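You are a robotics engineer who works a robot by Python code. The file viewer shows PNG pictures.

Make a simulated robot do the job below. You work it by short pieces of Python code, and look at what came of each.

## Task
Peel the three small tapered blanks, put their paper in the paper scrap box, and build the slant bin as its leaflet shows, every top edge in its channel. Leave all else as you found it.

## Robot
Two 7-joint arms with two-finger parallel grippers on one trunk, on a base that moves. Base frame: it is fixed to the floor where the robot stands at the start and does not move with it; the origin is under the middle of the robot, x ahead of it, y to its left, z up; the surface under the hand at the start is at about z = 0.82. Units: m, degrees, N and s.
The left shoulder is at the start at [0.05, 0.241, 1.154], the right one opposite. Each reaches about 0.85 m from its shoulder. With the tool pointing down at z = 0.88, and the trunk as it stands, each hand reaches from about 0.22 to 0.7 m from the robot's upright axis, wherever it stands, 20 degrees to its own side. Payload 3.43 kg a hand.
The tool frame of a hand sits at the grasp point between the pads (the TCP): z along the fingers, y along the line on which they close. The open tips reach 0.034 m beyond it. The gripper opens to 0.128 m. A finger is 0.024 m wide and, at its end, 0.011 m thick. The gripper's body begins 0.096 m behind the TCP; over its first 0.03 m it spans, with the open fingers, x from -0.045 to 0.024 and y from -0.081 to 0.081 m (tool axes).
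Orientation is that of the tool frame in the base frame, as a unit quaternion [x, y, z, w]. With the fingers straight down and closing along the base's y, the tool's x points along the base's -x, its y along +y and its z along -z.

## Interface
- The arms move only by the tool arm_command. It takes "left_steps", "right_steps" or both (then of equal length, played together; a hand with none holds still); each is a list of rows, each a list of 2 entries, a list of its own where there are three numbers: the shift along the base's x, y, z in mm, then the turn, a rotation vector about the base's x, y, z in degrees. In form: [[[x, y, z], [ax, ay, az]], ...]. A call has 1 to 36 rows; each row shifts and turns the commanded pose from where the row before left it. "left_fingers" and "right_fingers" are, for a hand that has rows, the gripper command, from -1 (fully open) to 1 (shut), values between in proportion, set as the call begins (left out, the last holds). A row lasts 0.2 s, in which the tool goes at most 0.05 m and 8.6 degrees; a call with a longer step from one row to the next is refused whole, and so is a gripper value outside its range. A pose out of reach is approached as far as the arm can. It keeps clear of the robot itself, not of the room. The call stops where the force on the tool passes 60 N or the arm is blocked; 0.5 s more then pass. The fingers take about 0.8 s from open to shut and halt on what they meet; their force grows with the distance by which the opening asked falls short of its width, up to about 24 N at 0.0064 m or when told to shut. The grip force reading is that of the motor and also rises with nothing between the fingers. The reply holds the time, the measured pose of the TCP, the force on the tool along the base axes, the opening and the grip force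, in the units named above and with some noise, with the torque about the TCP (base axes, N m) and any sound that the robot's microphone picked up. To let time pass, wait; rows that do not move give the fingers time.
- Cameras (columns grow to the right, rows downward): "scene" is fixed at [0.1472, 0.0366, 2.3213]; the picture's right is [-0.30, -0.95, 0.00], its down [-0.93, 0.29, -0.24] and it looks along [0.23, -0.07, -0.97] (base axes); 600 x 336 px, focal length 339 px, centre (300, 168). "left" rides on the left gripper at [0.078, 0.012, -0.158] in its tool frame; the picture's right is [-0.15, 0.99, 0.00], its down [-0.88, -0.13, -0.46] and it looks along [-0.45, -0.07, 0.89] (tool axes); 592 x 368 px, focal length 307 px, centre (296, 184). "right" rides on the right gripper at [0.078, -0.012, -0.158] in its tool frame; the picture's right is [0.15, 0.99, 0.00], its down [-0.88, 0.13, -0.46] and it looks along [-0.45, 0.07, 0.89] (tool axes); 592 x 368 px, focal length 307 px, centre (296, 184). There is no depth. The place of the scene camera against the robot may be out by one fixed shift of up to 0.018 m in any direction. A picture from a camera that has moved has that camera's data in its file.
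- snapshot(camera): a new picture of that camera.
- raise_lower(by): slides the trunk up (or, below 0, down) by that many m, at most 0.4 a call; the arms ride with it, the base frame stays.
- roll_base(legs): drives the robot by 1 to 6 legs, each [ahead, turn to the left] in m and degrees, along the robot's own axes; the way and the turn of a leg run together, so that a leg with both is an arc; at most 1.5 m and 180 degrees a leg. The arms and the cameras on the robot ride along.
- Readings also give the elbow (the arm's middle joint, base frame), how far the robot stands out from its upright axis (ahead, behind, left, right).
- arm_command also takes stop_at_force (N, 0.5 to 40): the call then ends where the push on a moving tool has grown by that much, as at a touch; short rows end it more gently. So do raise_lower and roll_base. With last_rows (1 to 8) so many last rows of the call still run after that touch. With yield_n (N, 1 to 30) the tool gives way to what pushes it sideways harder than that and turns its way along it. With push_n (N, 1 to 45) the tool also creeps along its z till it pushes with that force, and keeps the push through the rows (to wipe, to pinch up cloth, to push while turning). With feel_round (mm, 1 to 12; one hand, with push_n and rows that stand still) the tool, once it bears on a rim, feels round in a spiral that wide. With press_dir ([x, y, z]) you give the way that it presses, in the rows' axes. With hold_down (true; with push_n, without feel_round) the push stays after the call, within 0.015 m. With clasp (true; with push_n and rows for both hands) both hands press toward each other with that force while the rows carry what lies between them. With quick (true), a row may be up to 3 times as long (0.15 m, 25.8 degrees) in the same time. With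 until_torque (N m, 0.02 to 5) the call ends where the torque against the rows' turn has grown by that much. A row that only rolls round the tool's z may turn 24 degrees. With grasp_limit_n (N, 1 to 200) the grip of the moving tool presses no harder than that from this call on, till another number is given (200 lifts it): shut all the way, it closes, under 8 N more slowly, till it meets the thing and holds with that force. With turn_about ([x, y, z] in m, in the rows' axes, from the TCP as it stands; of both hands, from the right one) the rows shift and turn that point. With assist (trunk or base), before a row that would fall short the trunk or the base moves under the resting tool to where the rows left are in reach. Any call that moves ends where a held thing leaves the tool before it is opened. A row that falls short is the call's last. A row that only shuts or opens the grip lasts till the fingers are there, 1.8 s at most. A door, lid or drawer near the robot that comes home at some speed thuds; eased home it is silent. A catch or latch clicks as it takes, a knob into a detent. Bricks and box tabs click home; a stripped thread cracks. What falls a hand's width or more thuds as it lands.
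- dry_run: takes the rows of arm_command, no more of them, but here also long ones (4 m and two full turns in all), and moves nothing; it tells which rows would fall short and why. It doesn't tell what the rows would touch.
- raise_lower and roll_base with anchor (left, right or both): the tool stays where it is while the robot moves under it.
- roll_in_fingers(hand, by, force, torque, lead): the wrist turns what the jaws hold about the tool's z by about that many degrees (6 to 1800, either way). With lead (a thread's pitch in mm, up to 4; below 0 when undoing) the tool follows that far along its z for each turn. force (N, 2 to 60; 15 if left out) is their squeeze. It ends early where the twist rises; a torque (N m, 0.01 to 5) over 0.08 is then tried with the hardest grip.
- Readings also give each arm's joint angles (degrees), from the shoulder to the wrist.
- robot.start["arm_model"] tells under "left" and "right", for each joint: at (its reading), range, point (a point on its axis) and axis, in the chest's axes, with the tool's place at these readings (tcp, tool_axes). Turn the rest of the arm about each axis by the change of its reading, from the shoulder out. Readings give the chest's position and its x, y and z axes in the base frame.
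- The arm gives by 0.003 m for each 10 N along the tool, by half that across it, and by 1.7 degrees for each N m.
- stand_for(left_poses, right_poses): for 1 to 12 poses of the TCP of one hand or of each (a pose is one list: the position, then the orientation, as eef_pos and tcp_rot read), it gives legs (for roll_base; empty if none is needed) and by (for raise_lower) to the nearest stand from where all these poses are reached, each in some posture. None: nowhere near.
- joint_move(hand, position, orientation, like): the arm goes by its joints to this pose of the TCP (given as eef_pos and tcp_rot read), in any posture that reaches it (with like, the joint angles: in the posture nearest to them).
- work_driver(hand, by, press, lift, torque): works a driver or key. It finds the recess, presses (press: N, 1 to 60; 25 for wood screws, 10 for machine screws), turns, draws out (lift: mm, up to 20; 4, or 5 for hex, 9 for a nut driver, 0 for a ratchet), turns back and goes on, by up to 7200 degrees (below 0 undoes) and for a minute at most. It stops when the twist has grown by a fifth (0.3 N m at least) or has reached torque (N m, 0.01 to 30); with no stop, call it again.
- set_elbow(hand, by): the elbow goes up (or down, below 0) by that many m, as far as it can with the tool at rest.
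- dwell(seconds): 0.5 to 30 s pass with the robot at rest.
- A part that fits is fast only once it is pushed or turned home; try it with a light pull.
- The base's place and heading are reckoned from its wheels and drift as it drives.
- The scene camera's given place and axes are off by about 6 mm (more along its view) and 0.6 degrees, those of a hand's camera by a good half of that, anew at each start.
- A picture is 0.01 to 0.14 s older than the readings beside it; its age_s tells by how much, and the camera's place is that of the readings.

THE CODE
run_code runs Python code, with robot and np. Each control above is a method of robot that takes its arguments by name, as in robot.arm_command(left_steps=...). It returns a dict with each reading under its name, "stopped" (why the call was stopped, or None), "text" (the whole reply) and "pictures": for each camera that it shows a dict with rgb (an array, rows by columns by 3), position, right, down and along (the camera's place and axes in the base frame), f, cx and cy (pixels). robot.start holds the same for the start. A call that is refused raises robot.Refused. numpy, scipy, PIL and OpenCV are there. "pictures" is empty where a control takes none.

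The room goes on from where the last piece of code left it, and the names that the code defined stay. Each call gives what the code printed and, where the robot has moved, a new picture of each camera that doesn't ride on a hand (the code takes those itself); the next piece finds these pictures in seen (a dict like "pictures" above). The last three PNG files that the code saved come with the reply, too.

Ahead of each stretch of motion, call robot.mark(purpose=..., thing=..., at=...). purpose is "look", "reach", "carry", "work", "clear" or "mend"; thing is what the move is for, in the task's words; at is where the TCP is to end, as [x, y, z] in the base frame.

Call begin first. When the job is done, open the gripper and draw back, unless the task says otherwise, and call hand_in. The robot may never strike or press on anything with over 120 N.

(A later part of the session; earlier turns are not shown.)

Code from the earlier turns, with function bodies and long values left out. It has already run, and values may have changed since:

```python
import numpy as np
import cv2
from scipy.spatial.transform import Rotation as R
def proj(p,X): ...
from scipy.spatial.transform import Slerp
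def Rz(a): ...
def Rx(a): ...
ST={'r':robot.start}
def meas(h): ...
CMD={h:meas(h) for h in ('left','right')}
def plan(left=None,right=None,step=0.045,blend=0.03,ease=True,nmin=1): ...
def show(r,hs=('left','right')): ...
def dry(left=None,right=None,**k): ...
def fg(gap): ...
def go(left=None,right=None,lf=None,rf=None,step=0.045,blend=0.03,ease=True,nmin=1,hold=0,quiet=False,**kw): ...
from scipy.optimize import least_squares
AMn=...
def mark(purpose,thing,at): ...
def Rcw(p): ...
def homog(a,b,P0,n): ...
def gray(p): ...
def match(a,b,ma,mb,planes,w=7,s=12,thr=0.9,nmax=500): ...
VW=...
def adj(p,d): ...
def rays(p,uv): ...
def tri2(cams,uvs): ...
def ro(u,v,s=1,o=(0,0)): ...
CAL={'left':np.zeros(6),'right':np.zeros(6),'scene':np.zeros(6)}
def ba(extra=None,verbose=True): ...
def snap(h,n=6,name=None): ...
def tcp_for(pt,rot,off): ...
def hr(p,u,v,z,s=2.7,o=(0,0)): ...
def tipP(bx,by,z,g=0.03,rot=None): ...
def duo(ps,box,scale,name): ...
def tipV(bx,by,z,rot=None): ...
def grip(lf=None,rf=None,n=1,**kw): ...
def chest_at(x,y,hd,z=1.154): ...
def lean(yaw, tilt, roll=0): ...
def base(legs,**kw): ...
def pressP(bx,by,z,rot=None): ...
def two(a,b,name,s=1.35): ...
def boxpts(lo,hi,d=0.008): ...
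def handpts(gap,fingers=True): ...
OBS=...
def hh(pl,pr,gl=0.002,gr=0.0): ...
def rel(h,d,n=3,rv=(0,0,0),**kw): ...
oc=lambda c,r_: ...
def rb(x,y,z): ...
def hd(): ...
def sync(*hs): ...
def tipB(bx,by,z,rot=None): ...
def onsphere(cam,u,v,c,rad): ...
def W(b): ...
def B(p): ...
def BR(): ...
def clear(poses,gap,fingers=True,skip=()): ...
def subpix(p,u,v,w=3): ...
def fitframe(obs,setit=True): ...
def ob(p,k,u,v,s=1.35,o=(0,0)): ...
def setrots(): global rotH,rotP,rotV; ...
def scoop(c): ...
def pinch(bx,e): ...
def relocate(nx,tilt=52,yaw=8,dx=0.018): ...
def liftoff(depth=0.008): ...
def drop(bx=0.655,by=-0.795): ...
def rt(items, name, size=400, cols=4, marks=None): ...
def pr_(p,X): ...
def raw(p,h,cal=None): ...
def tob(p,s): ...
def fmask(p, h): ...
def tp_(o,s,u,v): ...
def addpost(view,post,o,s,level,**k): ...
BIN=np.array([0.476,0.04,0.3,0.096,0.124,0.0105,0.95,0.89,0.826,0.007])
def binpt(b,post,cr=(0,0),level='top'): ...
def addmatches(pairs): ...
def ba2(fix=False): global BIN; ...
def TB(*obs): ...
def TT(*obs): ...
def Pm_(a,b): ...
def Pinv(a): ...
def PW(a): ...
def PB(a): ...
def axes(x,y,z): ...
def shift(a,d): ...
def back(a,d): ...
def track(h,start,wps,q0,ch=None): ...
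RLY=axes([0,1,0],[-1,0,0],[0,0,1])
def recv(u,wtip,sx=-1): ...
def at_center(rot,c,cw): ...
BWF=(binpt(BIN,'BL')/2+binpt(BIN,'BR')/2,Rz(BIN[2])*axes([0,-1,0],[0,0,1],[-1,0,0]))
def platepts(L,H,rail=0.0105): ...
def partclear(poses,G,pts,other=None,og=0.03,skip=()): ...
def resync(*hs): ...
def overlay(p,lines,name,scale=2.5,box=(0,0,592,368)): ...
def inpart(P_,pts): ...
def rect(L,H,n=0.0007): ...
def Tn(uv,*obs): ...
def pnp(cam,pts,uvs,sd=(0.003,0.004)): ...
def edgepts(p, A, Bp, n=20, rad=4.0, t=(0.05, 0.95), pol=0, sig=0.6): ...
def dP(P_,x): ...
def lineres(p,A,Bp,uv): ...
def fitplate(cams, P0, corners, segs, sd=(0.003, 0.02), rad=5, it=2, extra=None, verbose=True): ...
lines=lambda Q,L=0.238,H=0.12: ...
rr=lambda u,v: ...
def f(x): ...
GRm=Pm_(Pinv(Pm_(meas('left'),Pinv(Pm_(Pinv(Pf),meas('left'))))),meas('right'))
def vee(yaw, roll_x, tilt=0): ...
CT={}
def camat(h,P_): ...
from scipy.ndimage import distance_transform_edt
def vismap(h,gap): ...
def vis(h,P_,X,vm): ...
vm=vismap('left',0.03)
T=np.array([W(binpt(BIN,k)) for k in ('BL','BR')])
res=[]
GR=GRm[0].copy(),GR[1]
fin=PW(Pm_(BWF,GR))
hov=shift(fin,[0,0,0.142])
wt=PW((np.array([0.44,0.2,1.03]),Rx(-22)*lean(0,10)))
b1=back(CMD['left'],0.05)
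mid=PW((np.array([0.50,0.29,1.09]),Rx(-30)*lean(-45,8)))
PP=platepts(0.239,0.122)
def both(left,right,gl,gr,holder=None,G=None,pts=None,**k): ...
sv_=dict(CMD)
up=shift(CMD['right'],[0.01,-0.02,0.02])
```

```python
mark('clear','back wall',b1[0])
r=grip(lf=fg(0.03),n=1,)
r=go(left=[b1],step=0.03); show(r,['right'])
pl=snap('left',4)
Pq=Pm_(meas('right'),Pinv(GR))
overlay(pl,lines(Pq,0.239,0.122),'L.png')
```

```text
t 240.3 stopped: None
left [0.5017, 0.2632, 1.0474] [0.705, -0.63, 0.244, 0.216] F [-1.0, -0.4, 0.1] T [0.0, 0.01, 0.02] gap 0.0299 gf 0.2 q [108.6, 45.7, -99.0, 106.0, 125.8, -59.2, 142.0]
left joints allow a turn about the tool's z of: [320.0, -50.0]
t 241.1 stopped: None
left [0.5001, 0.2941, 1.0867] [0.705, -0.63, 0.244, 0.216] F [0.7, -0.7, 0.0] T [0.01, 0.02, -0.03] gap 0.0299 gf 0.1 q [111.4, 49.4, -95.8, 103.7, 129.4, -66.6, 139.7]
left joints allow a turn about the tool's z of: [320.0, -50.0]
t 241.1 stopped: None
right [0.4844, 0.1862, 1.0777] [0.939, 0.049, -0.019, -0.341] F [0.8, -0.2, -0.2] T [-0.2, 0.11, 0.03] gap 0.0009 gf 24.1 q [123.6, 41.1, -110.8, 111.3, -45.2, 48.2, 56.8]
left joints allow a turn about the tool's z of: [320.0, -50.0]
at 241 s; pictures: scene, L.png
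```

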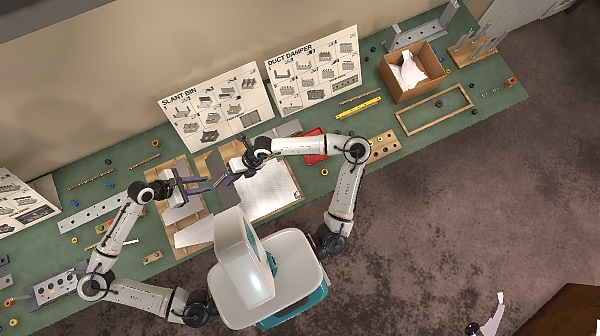

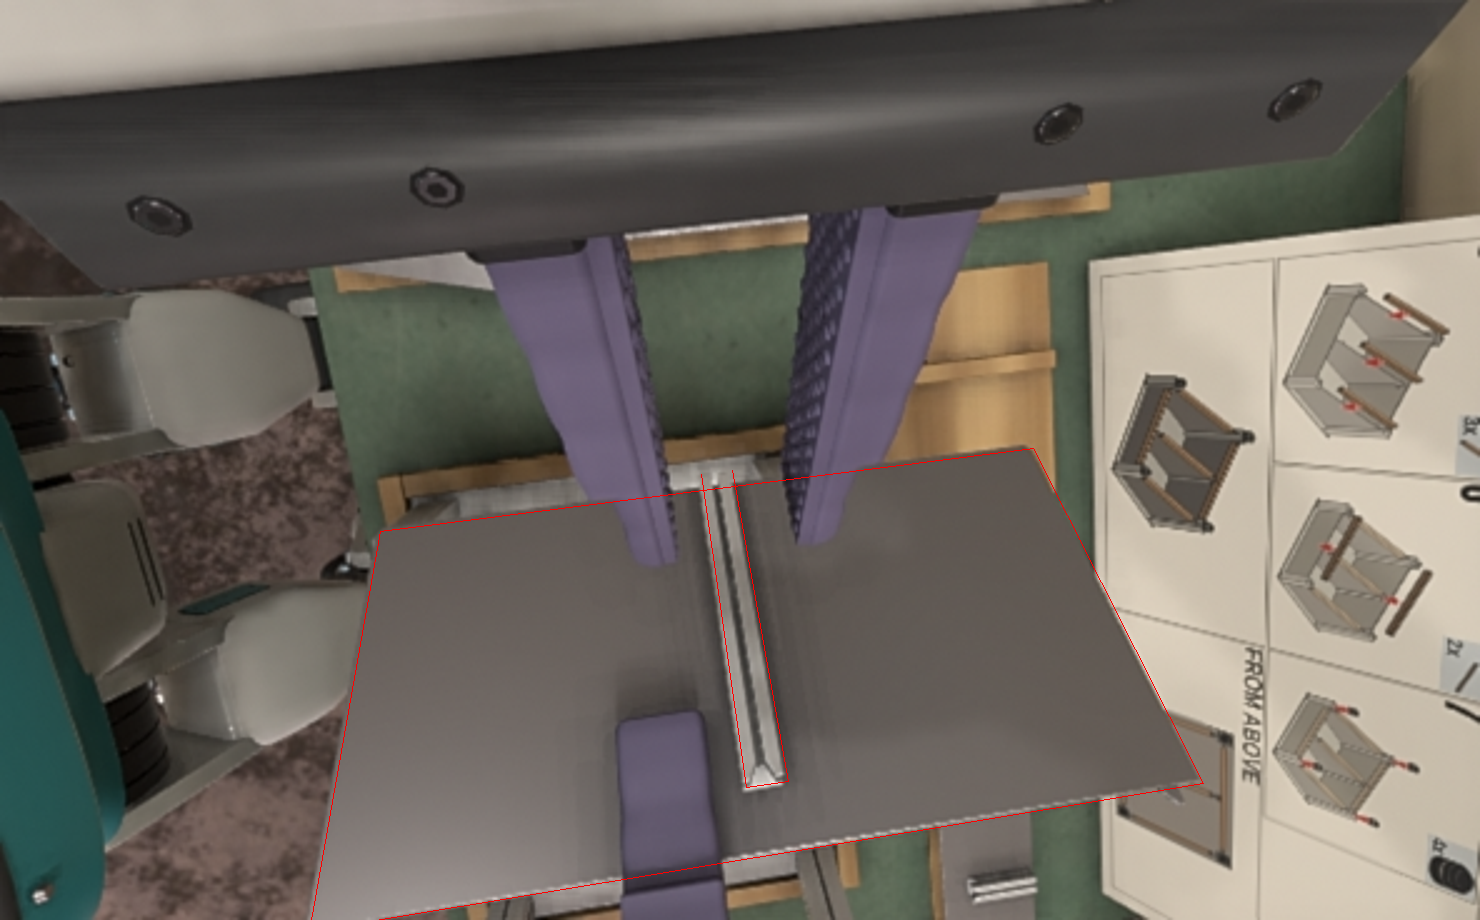

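```python
hov=shift(fin,[0,0,0.146]); 
up=(CMD['right'][0]*0.3+hov[0]*0.7+[0,0,0.03],Slerp([0,1],R.concatenate([CMD['right'][1],hov[1]]))(0.8))
both([mid,wt],[up,hov],0.03,0.0,'right',GR,PP,step=0.035)
mark('carry','back wall',fin[0])
r=go(left=[mid,wt],right=[up,hov],step=0.035,hold=2)
pl=snap('left',8,'L16'); prr=snap('right',8,'R8')
def binlines(b=None):
    b=BIN if b is None else b; o=[]
    for k in ('BL','BR','FL','FR'):
        o.append(W([binpt(b,k,c) for c in ((1,1),(1,-1),(-1,-1),(-1,1),(1,1))])); o.append(W([binpt(b,k,level='pin')]))
    return o
Pq=Pm_(meas('right'),Pinv(GR))
overlay(pl,lines(Pq,0.239,0.122)+binlines(),'L.png'); overlay(prr,lines(Pq,0.239,0.122)+binlines(),'R.png')
```

```text
31 hands [0.049, 0.055, 0.06, 0.064, 0.067, 0.071, 0.075, 0.079, 0.084, 0.09, 0.096, 0.103, 0.11, 0.118, 0.125, 0.132, 0.138, 0.145, 0.152, 0.159, 0.166, 0.171, 0.176, 0.164, 0.153, 0.143, 0.134, 0.125, 0.116, 0.11, 0.107]
part-other ['-', '-', '-', '-', '-', '-', '-', '-', '-', '-', '-', '-', '-', '-', '-', '-', '-', '-', '-', '-', '-', '-', '-', '-', '-', '-', '-', '-', '-', '-', '-'] part {'postBL': 0.01, 'postBR': 0.01}
left {} right {}
t 248.4 stopped: None
left [0.4124, 0.2582, 1.0295] [-0.073, 0.975, -0.187, 0.097] F [0.1, 0.2, -0.8] T [0.0, 0.0, 0.03] gap 0.0299 gf 0.1 q [108.0, 45.6, -89.0, 131.4, 99.9, -69.4, 88.7]
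right [0.5624, 0.0808, 1.09] [0.667, 0.745, -0.002, -0.002] F [0.8, -0.8, -4.2] T [-0.11, -0.03, 0.0] gap 0.0009 gf 24.2 q [120.8, 28.4, -102.8, 87.2, -63.1, 94.1, -32.0]
left joints allow a turn about the tool's z of: [260.0, -80.0]
right joints allow a turn about the tool's z of: [220.0, -140.0]
at 248 s; pictures: scene, L.png, R.png
```

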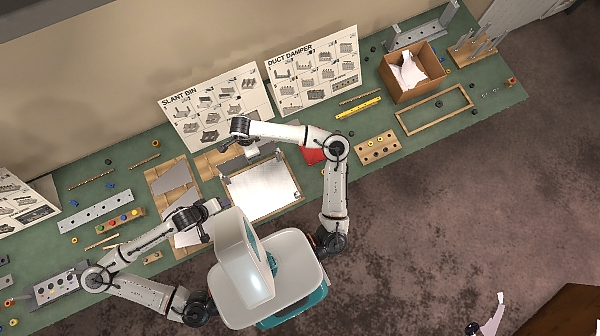

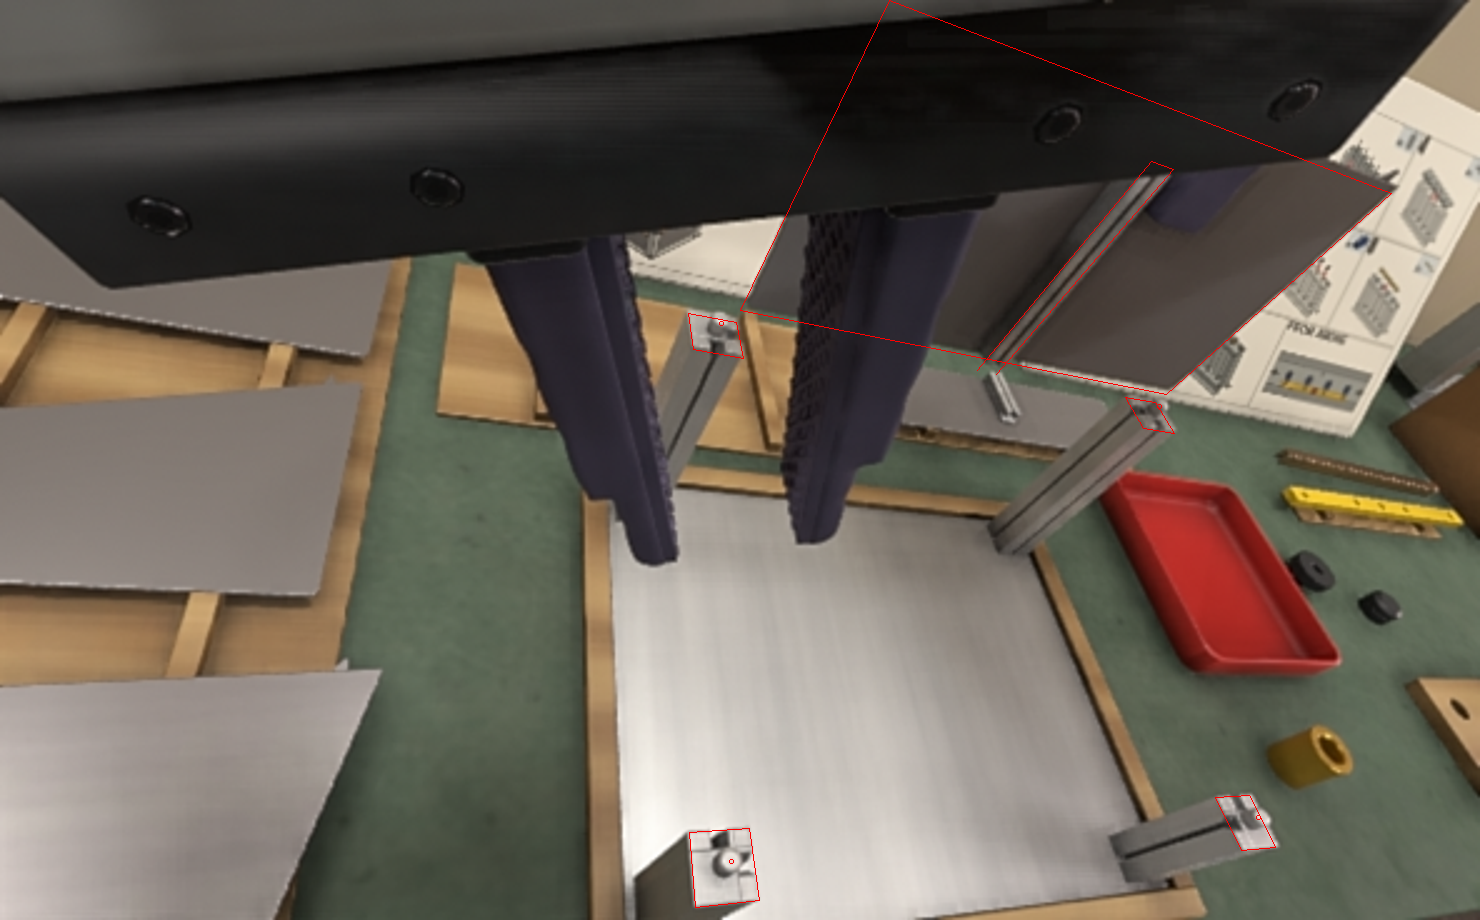

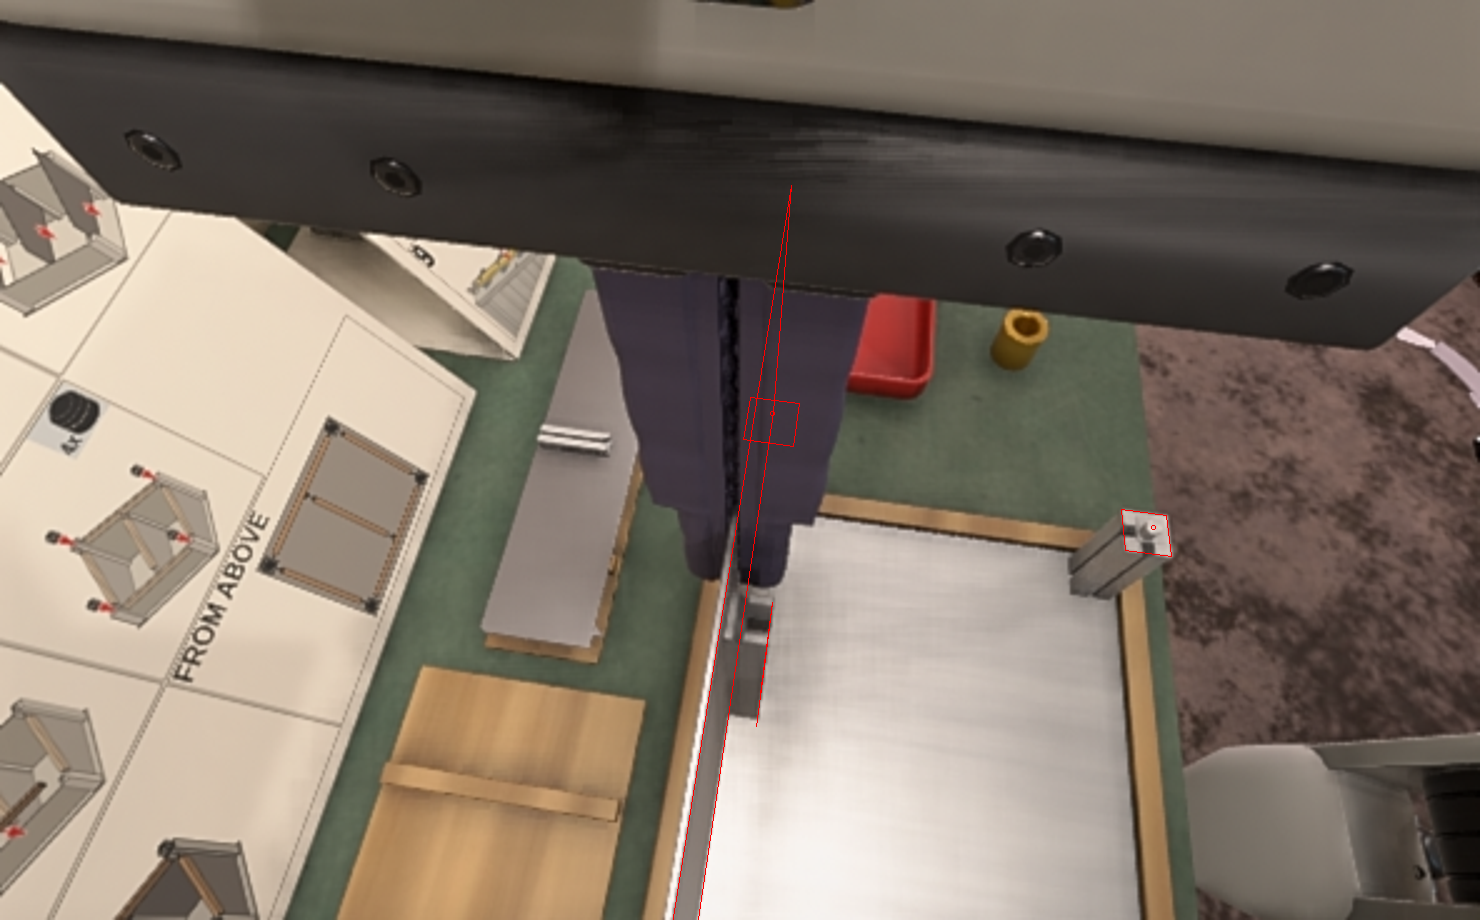

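```python
def zoom(items,name,size=500,cols=3):
    # items: (pic, 3D centre, half px, list of 3D polylines)
    it=[];mk=[]
    for p,X,h,ls in items:
        c=pr_(p,np.array(X)); it.append((p,c[0],c[1],h)); mk.append([pr_(p,np.atleast_2d(l)) for l in ls] if ls else None)
    rt(it,name,size,cols,mk)
LS=lines(Pq,0.239,0.122)+binlines()
PT={k:W(binpt(BIN,k)) for k in ('BL','BR','FL','FR')}
zoom([(pl,PT['BL'],24,LS),(pl,PT['BR'],24,LS),(prr,PT['FR'],20,LS),(pl,PT['BL'],24,None),(pl,PT['BR'],24,None),(pl,PT['FL'],24,LS)],'T.png')
print(B(inpart(Pq,np.array(rect(0.239,0.122,0)))), [B(v) for v in PT.values()])
```

```text
[[ 0.5694  0.1565  0.9716]
 [ 0.5689 -0.0825  0.9715]
 [ 0.5696 -0.0826  1.0935]
 [ 0.5701  0.1564  1.0936]
 [ 0.5694  0.1565  0.9716]] [array([0.5705, 0.1611, 0.9544]), array([ 0.5691, -0.0884,  0.9544]), array([0.3809, 0.1622, 0.895 ]), array([ 0.3795, -0.0873,  0.895 ])]
at 248 s; pictures: T.png
```

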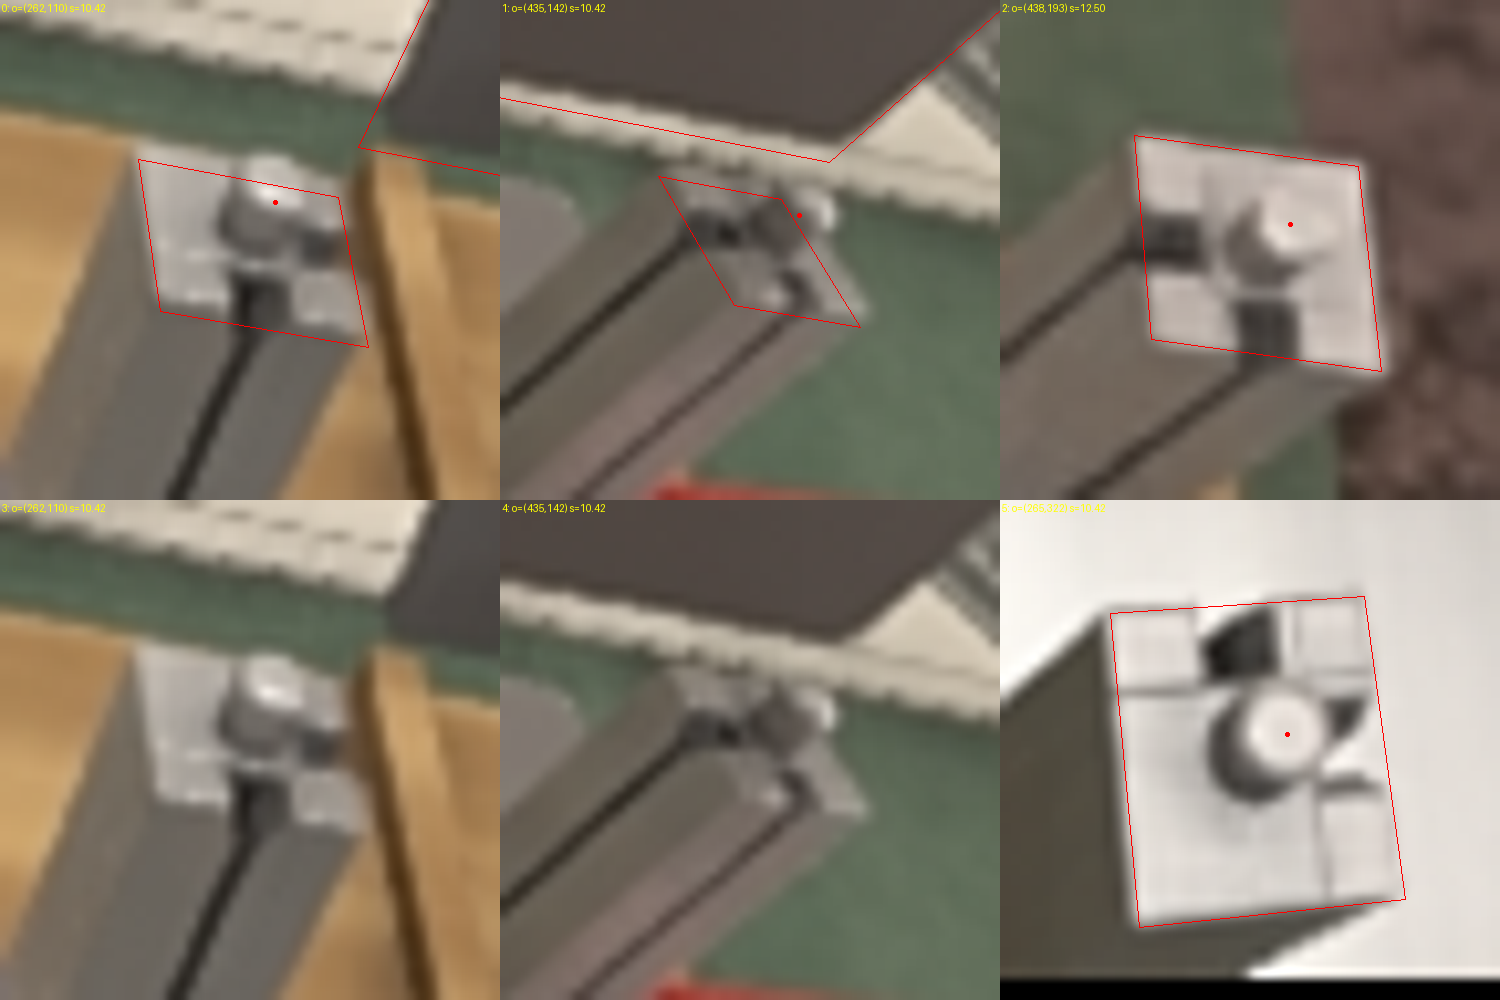

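```python
def postedges(b,k):
    # visible-or-not list of 3D segments: four top edges and four uprights
    c=[(1,1),(1,-1),(-1,-1),(-1,1)]
    top=[W(binpt(b,k,a)) for a in c]; bot=[W(binpt(b,k,a,'bot')) for a in c]
    return top,bot
def silh(p,top,bot):
    # the two uprights on the outline
    a=proj(p,np.array(top)); b_=proj(p,np.array(bot)); d=(b_-a).mean(0); nn=np.array([-d[1],d[0]]); s=a@nn
    return [int(s.argmin()),int(s.argmax())]
def camfit(p,h,gap,posts=('BL','BR','FL','FR'),rad=2.5,extra=(),sd=(0.002,0.004),hide=None):
    vm=vismap(h,gap); c=p; x=np.zeros(6)
    for it in range(2):
        E=[]
        segs=list(extra)
        for k in posts:
            top,bot=postedges(BIN,k)
            segs+=[(top[i],top[(i+1)%4],4,(0.1,0.9)) for i in range(4)]+[(top[i],bot[i],8,(0.05,0.9)) for i in silh(c,top,bot)]
        for A,Bq,n,t in segs:
            e=[a for a,g in edgepts(c,A,Bq,n,rad if it==0 else 1.5,t) if g>6 and vm[int(368-a[1]),int(592-a[0])]>7 and (hide is None or not hide(a))]
            if e: E.append((A,Bq,np.array(e)))
        f=lambda x:np.concatenate([lineres(adj(p,x),A,Bq,uv)/0.4 for A,Bq,uv in E]+[x[:3]/sd[0],x[3:]/sd[1]])
        s=least_squares(f,x,x_scale=0.001,loss='cauchy'); x=s.x; c=adj(p,x)
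    print('cam shift mm',((c['position']-p['position'])*1000).round(1),'rot',np.degrees(x[3:]).round(2),'n',len(s.fun)-6,'mad px',np.median(np.abs(s.fun[:-6]*0.4)).round(2))
    return c
cl=camfit(pl,'left',0.03)
C=inpart(Pq,np.array(rect(0.237,0.122))[:4]); E=[]
for i,j,t0,t1 in [(0,1,0.02,0.07),(0,1,0.35,0.45),(0,1,0.6,0.95),(1,2,0.1,0.9),(3,0,0.7,0.93)]:
    e=np.array([a for a,_ in edgepts(cl,C[i],C[j],10,3,(t0,t1))]); E.append((i,j,e)); print(i,j,lineres(cl,C[i],C[j],e).round(1))
def f(x):
    Q=dP(Pq,x); C=inpart(Q,np.array(rect(0.237+x[6],0.122))[:4])
    return np.concatenate([lineres(cl,C[i],C[j],uv)/0.4 for i,j,uv in E]+[x[:3]/[0.003,0.002,0.0005],x[3:6]/[0.002,0.002,0.01],x[6:7]/0.002])
s=least_squares(f,np.zeros(7),x_scale=0.001,loss='cauchy'); print((s.x[:3]*1000).round(1),np.degrees(s.x[3:6]).round(2),s.x[6:]*1000)
Pz_=dP(Pq,s.x); print(B(inpart(Pz_,np.array(rect(0.237+s.x[6],0.122,0)))))
LS=lines(Pz_,0.237+s.x[6],0.122)+binlines()
zoom([(cl,PT['BL'],24,LS),(cl,PT['BR'],24,LS),(cl,PT['FR'],24,LS)],'T.png')
```

```text
cam shift mm [ 1.2 -1.  -2.3] rot [ 0.13 -0.01 -0.01] n 97 mad px 0.16
0 1 [1.1 0.9 0.6 0.5 0.5 0.5 0.4 0.5 0.5 0.5]
0 1 [-1.   0.5  0.4  0.3  0.3  0.3  0.2  0.3  0.2]
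0 1 [ 0.1 -0.  -0.   0.1  0.1  0.1  0.1 -0.1  0.  -0. ]
1 2 [0.8 0.7 0.6 0.7 0.8 0.7 0.7 0.4 0.6 0.5]
3 0 [-0.1 -0.1 -0.3 -0.3 -0.3 -0.3 -0.2 -0.2 -0.3 -0.5]
[ 0.8 -0.2  0.1] [-0.01 -0.02  0.23] [1.0034]
[[ 0.5693  0.1551  0.9709]
 [ 0.5687 -0.0829  0.9717]
 [ 0.5695 -0.0824  1.0937]
 [ 0.5701  0.1556  1.0929]
 [ 0.5693  0.1551  0.9709]]
at 248 s; pictures: T.png
```

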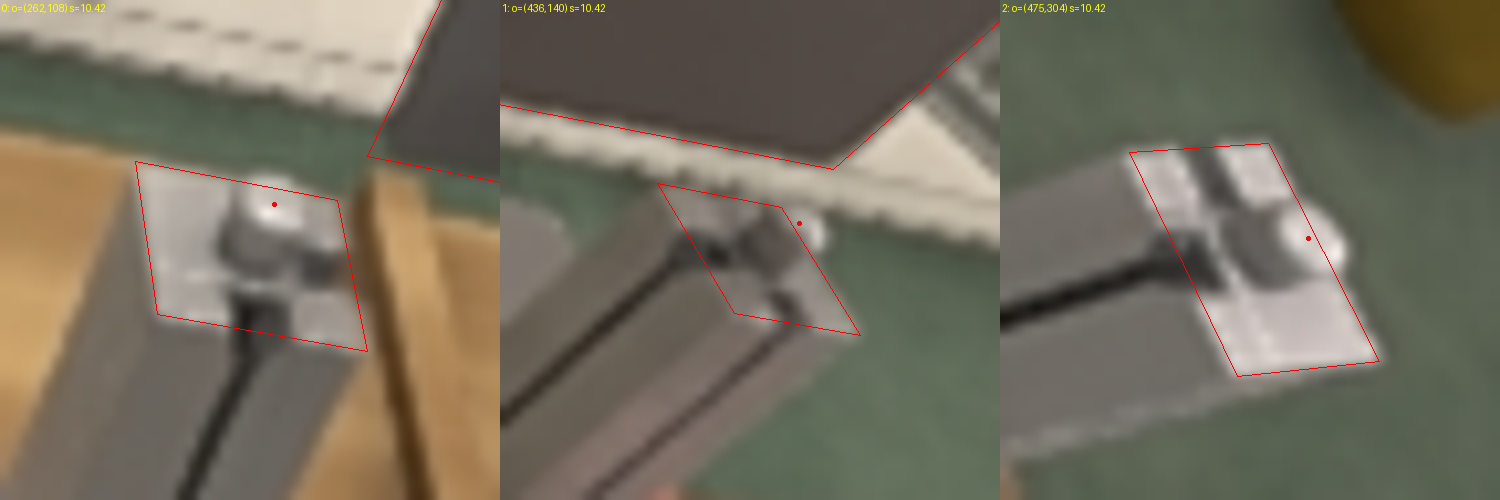

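```python
mark('work','back wall',fin[0])
c=CMD['right']; d=BR().apply([0.0008,0.0002,0])
w1=shift(c,d+[0,0,-0.008]); w2=shift(c,d+[0,0,-0.04])
r=go(right=[w1,w2],step=0.006,blend=0.002,ease=False,stop_at_force=4)
p2=snap('left',6); cl=camfit(p2,'left',0.03,posts=('BL','FL','FR'))
zoom([(cl,PT['BL'],24,None),(cl,PT['BR'],24,None),(cl,W(BWF[0]+[0,0,0.1]),120,None)],'T.png')
```

```text
t 250.4 stopped: None
right [0.5628, 0.0815, 1.0499] [0.667, 0.745, -0.003, -0.003] F [-0.8, 1.0, -4.8] T [-0.1, 0.07, 0.02] gap 0.0009 gf 24.1 q [117.2, 29.4, -104.2, 90.4, -66.2, 90.0, -30.6]
right joints allow a turn about the tool's z of: [220.0, -140.0]
cam shift mm [ 0.6 -0.8 -2.3] rot [ 0.03 -0.05  0.01] n 71 mad px 0.14
at 250 s; pictures: scene, T.png
```

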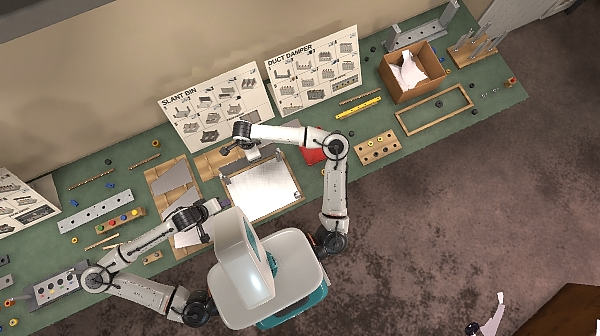

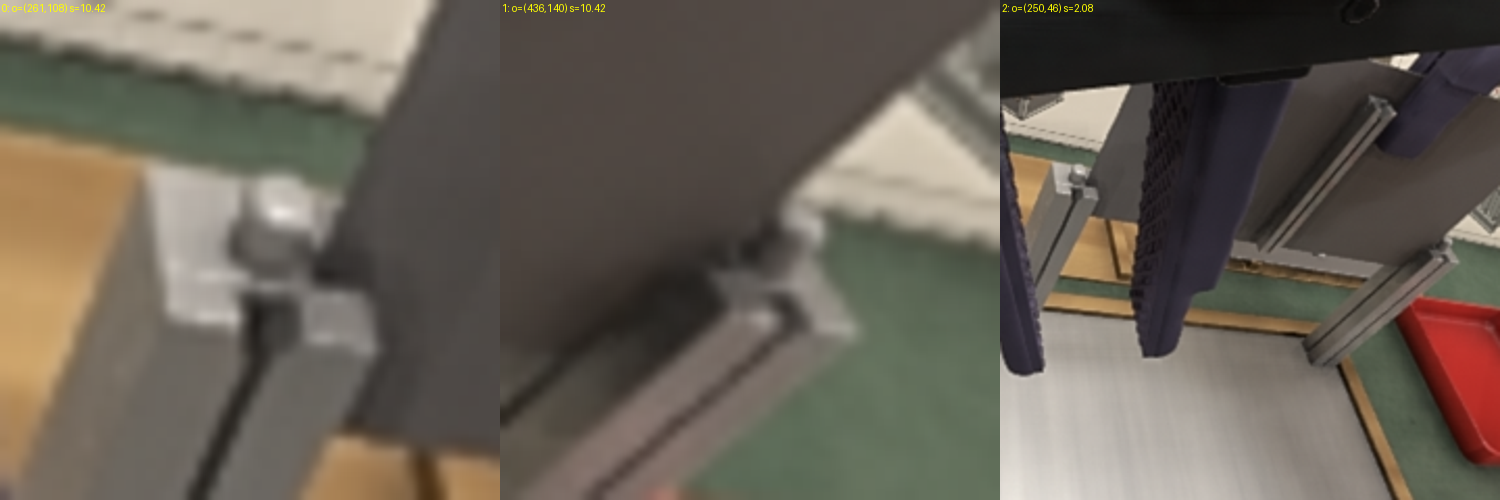

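```python
c=CMD['right']
r=go(right=[shift(c,[0,0,-0.112])],step=0.008,ease=False,stop_at_force=10)
print(B(meas('right')[0]),B(fin[0]))
p2=snap('left',6); cl=camfit(p2,'left',0.03,posts=('BL','FL','FR'))
overlay(cl,lines(PW(BWF),0.238,0.122),'L.png')
```

```text
t 255.2 stopped: None
right [0.5629, 0.0825, 0.9413] [0.667, 0.745, -0.002, -0.002] F [-1.9, -0.2, 4.5] T [-0.15, 0.11, -0.03] gap 0.0009 gf 23.8 q [108.1, 30.2, -110.0, 95.7, -74.9, 78.3, -27.5]
right joints allow a turn about the tool's z of: [210.0, -140.0]
[0.5704 0.0119 0.9413] [0.5697 0.0097 0.9435]
cam shift mm [ 1.2 -2.3 -1.3] rot [ 0.12 -0.08 -0.04] n 71 mad px 0.14
at 255 s; pictures: scene, L.png
```

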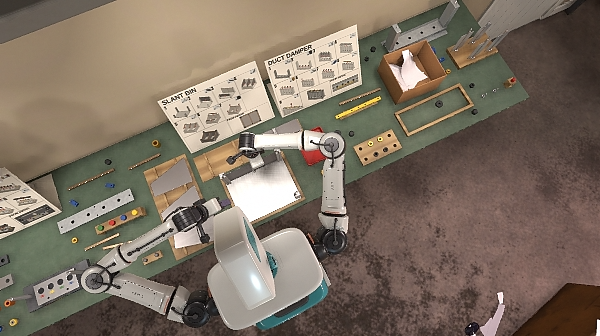

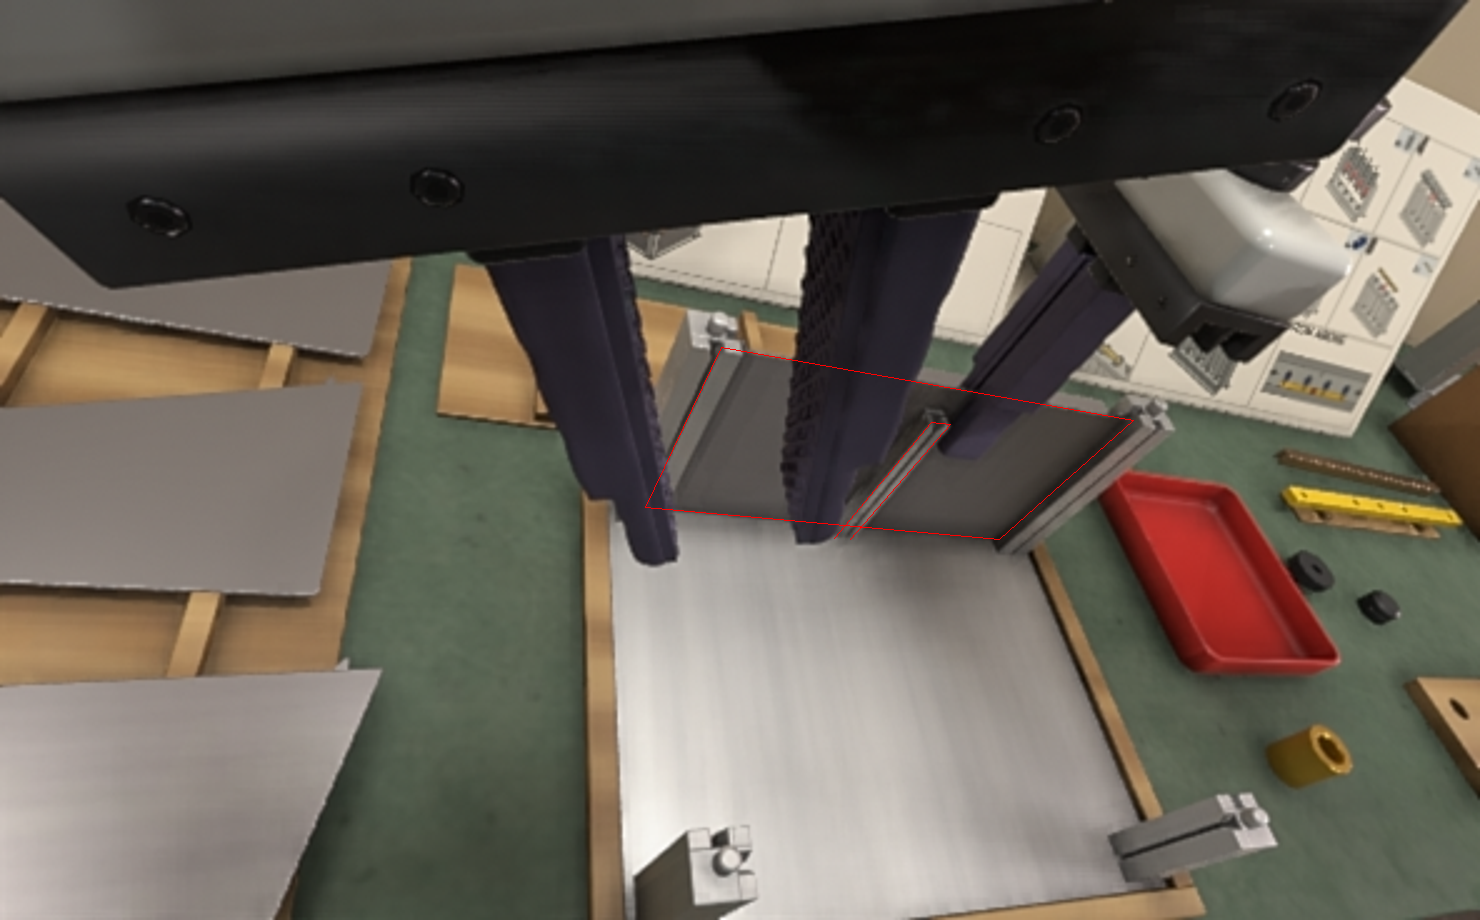

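```python
LS=lines(PW(BWF),0.238,0.122)
zoom([(cl,PT['BL'],24,LS),(cl,PT['BR'],24,LS),(cl,W(BWF[0]+[0,0,0.11]),30,LS),(cl,PT['BL'],24,None),(cl,PT['BR'],24,None),(cl,W(BWF[0]+[0,0,0.11]),30,None)],'T.png')
# front wall, from the right camera's picture at the hover
cr=camfit(adj(VW['R8'][1],CAL['right']),'right',0.001,posts=('FR',))
FW0=(np.array([0.7115,-0.1235,0.8343]),RLY)
def flines(Q,L=0.238,H=0.061): return [inpart(Q,np.array(rect(L,H))),inpart(Q,np.array([[-0.0056,0,0.0105],[-0.0056,H-0.015,0.0105],[0.0056,H-0.015,0.0105],[0.0056,0,0.0105],[-0.0056,0,0.0105]]))]
overlay(cr,flines(PW(FW0)),'R.png',6,(170,100,300,280))
```

```text
cam shift mm [-0.3 -0.4 -0.8] rot [-0.03  0.03  0.02] n 29 mad px 0.18
at 255 s; pictures: T.png, R.png
```

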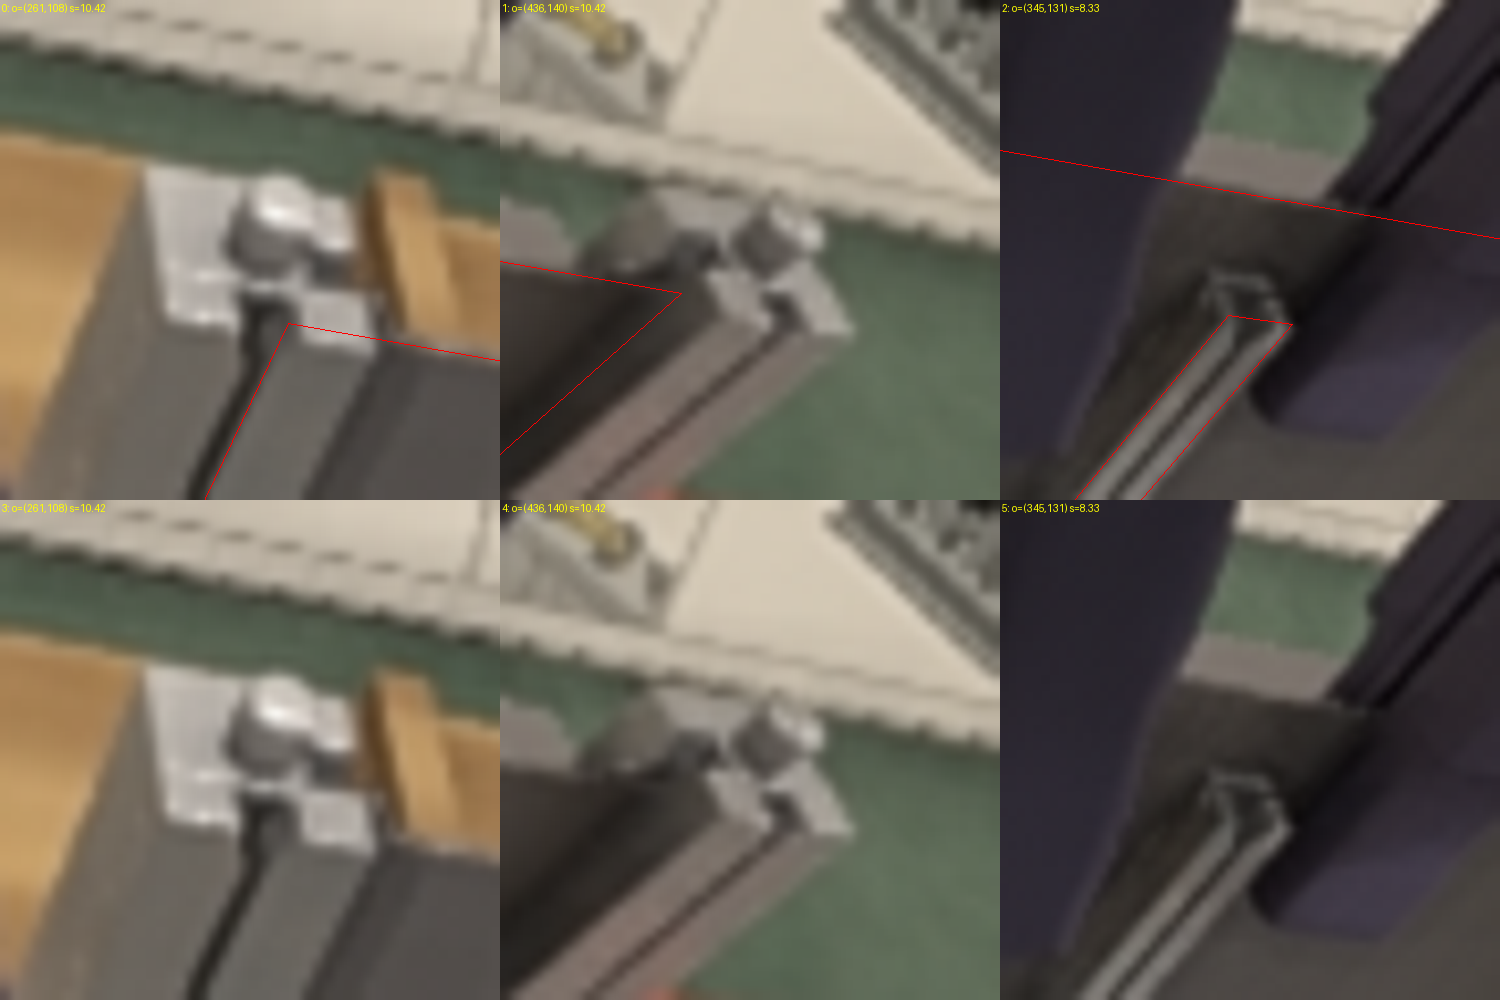

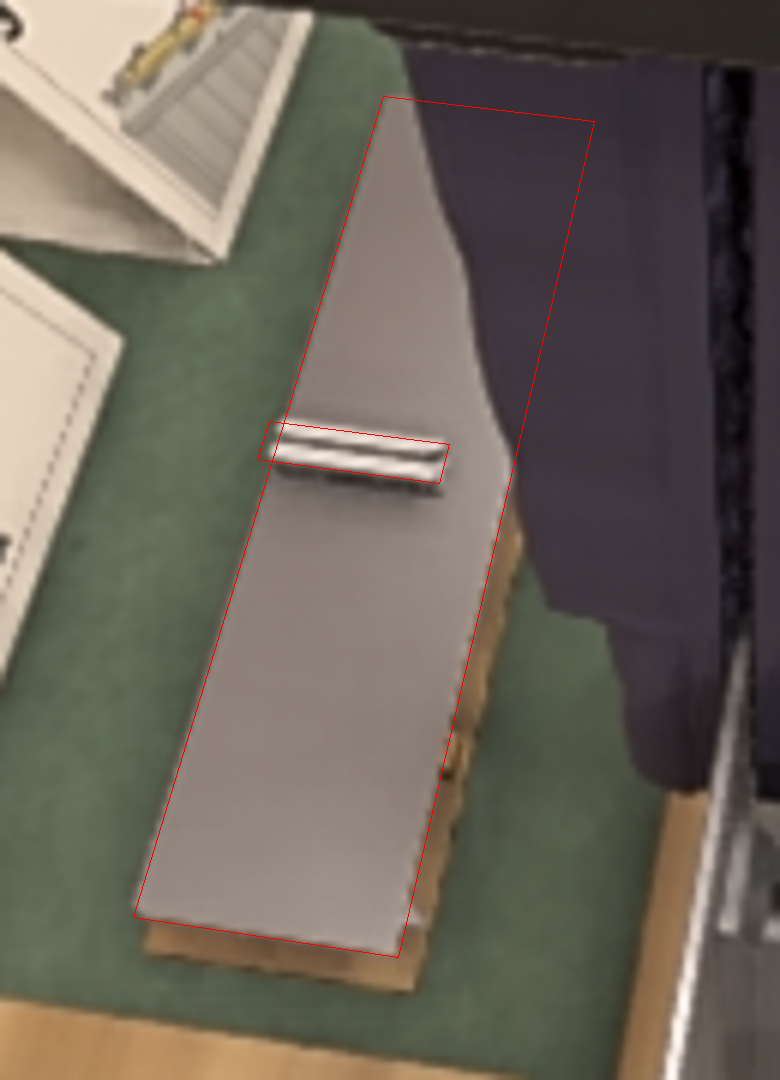

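```python
FWF=(np.array([0.3802,0.03745,0.825]),Rz(BIN[2])*axes([0,1,0],[0,0,1],[1,0,0]))
def railgrip(P0,w,tilt,ztip):
    rot=P0[1]*RLY.inv()*lean(0,tilt); tip=inpart(P0,np.array([0,w,0])); tip[2]=ztip+0.012*np.sin(np.radians(tilt))
    return (tip-rot.apply([0,0,0.034]),rot)
gF=railgrip(FW0,0.027,10,0.8358); GRf=Pm_(Pinv(FW0),gF); print(gF[0],GRf[0])
HF=at_center(axes([1,0,0],[0,0.6428,0.766],[0,-0.766,0.6428]),[0.45,0.075,1.015],[0,0.03,0])
hrF=PW(Pm_(HF,GRf))
qL=np.array(ST['r']['left_joint angles']); qR=np.array(ST['r']['right_joint angles'])
for sx,u in ((-1,0.036),(1,0.036)):
    GLf=recv(u,0.029,sx); hlF=PW(Pm_(HF,GLf)); finF=PW(Pm_(FWF,GLf))
    print(sx,'hands',hh(hlF,hrF,0.03,0.011),B(hlF[0]),B(finF[0]))
    m_=PW((B(CMD['left'][0])+[0,0,0.05],Rx(-30)*lean(-90,0)))
    dry(left=([m_] if sx>0 else [])+[back(hlF,0.07),hlF,shift(finF,[0,0,0.1]),finF])
```

```text
[ 0.6786 -0.1235  0.8714] [0.     0.0329 0.0371]
-1 hands 0.008 [0.486  0.0962 1.0403] [0.3804 0.0734 0.888 ]
20 left hand would fall short: row 19, 20 (row 19: the arm would meet the robot's body; short by 0.027 m and 0.0 degrees; another posture of the arm reaches the last pose; with assist the robot looks for a place from which the rows are in reach)
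1 hands 0.008 [0.486  0.0962 1.0403] [0.3804 0.0734 0.888 ]
33 every row is in reach
at 255 s; pictures: scene
```

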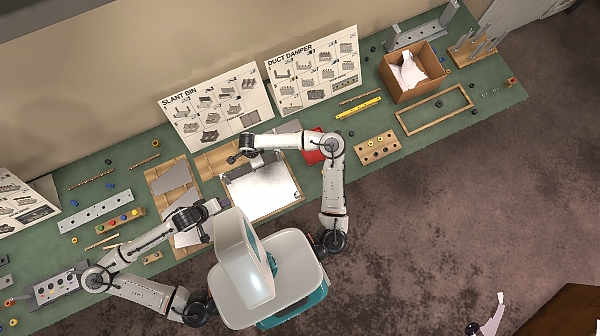

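```python
print(ST['r']['text'])
print(AMn['left']['rg'].T)
for sx,u in ((-1,0.036),(1,0.036)):
    GLf=recv(u,0.029,sx); hlF=PW(Pm_(HF,GLf)); finF=PW(Pm_(FWF,GLf))
    q=track('left',CMD['left'],([m_] if sx>0 else [])+[back(hlF,0.07),hlF],qL)
    q=track('left',hlF,[shift(finF,[0,0,0.1]),finF],q)
```

```text
clock: 255.2
left_eef_pos: [0.4119, 0.257, 1.0299]
left_tcp_rot: [-0.073, 0.975, -0.187, 0.097]
left_contact_force: [-0.1, 0.8, 0.9]
left_wrist_torque: [0.01, -0.01, -0.01]
left_finger_gap: 0.0299
left_gripper_force: 0.0
left_joint angles: [108.2, 45.5, -88.8, 131.3, 100.3, -69.6, 88.7]
left_elbow: [0.2843, 0.6308, 1.2266]
right_eef_pos: [0.5629, 0.0825, 0.9413]
right_tcp_rot: [0.667, 0.745, -0.002, -0.002]
right_contact_force: [-1.9, -0.2, 4.5]
right_wrist_torque: [-0.15, 0.11, -0.03]
right_finger_gap: 0.0009
right_gripper_force: 23.8
right_joint angles: [108.1, 30.2, -110.0, 95.7, -74.9, 78.3, -27.5]
right_elbow: [0.4381, -0.1868, 1.2335]
right joints allow a turn about the tool's z of: [210.0, -140.0]
trunk travel left (down, up): [-0.326, 0.075]
robot x, y, heading: [0.0778, 0.1464, 7.8]
stands out: [0.539, 0.28, 0.507, 0.449]
chest position: [0.0761, 0.1495, 1.1544]
chest axes: [[0.9911, 0.1331, 0.0006], [-0.1331, 0.9911, -0.0001], [-0.0006, 0.0, 1.0]]
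[[ -66.  -23. -147.    2. -164. -115. -172.]
 [ 170.  147.  147.  144.  164.  115.  172.]]
left err 0.0000 margin 16 [107.  45. -87. 128. 103. -69.  85.] end [ 92.  33. -80. 112. 104. -61.  77.] elbow [0.41 0.53 1.17]
left err 0.0001 margin 2 [ 138.   -3. -114.  111.  132.  -54.  170.] end [ 139.  -21. -129.  109.  144.  -35.  170.] elbow [0.34 0.25 1.36]
left err 0.0000 margin 13 [107.  45. -88. 131. 100. -70.  85.] end [  82.   31.  -68.  112.   98.  -70. -101.] elbow [0.41 0.52 1.12]
left err 0.0000 margin 22 [  98.   -1. -102.  109.   94.  -76.   17.] end [  98.   -1. -102.  109.   94.  -76.   17.] elbow [0.45 0.36 1.19]
at 255 s; pictures: none, as the robot has not moved
```

```python
OBS['backwall']=((0.568,-0.08,0.82),(0.572,0.155,0.955))
GLf=recv(0.036,0.029,1); hlF=PW(Pm_(HF,GLf)); finF=PW(Pm_(FWF,GLf)); preL=back(hlF,0.085)
mark('clear','back wall',CMD['right'][0]+[0,0,0.07])
r=grip(rf=fg(0.03),n=1)
resync('right')
c=CMD['right']; pg=PW(back(gF,0.03))
a1=shift(c,[0,0,0.085]); a2=(W([0.64,-0.07,1.03]),BR()*lean(-25,7)); a3=PW(shift(back(gF,0.03),[0,0,0.06]))
m_=PW((np.array([0.46,0.19,1.08]),Rx(-30)*lean(-90,0)))
both([m_,preL],[a1,a2,a3,pg],0.03,0.03,step=0.045)
dry(left=[m_,preL],right=[a1,a2,a3,pg])
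```

```text
t 257.0 stopped: None
right [0.5628, 0.0824, 0.9408] [0.667, 0.745, -0.002, -0.002] F [-0.1, 0.4, -0.1] T [0.04, -0.01, 0.02] gap 0.0302 gf 0.1 q [108.0, 30.2, -110.0, 95.5, -74.9, 78.3, -27.7]
right joints allow a turn about the tool's z of: [210.0, -140.0]
right cmd-meas mm [ 0.4 -1.9 -3.3] deg [ 0.02 -0.32 -0.19]
25 hands [0.086, 0.091, 0.099, 0.107, 0.115, 0.124, 0.133, 0.142, 0.149, 0.144, 0.139, 0.135, 0.133, 0.133, 0.135, 0.14, 0.148, 0.162, 0.168, 0.178, 0.191, 0.203, 0.204, 0.202, 0.202]
left {} right {'backwall': 0.013}
25 every row is in reach
at 257 s; pictures: scene
```

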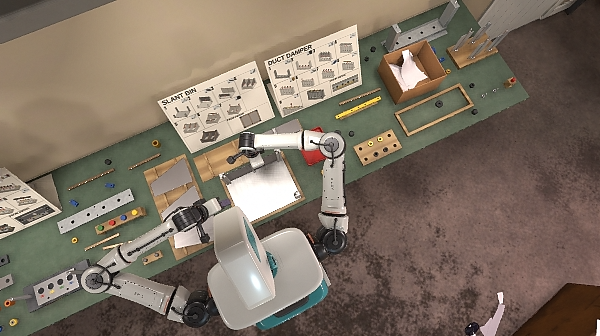

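```python
mark('reach','front wall',PW(gF)[0])
r=go(left=[m_,preL],right=[a1,a2,a3,pg],hold=1)
prr=snap('right',6,'R9'); pl=snap('left',6,'L17')
overlay(prr,flines(PW(FW0))+binlines(),'R.png'); overlay(pl,binlines(),'L.png')
```

```text
t 262.7 stopped: None
left [0.4649, 0.2141, 1.1052] [0.938, 0.055, 0.019, 0.342] F [0.9, 0.3, 0.2] T [0.0, -0.05, 0.0] gap 0.0299 gf 0.1 q [88.2, 38.6, -63.2, 111.5, 109.5, -75.7, -105.4]
right [0.6806, -0.041, 0.8974] [-0.058, 0.994, 0.007, 0.088] F [1.2, -0.6, -0.1] T [0.01, -0.01, 0.01] gap 0.0302 gf 0.0 q [96.6, 43.1, -105.5, 82.8, -90.4, 71.9, -138.9]
left joints allow a turn about the tool's z of: [70.0, -310.0]
right joints allow a turn about the tool's z of: [310.0, -30.0]
at 263 s; pictures: scene, R.png, L.png
```

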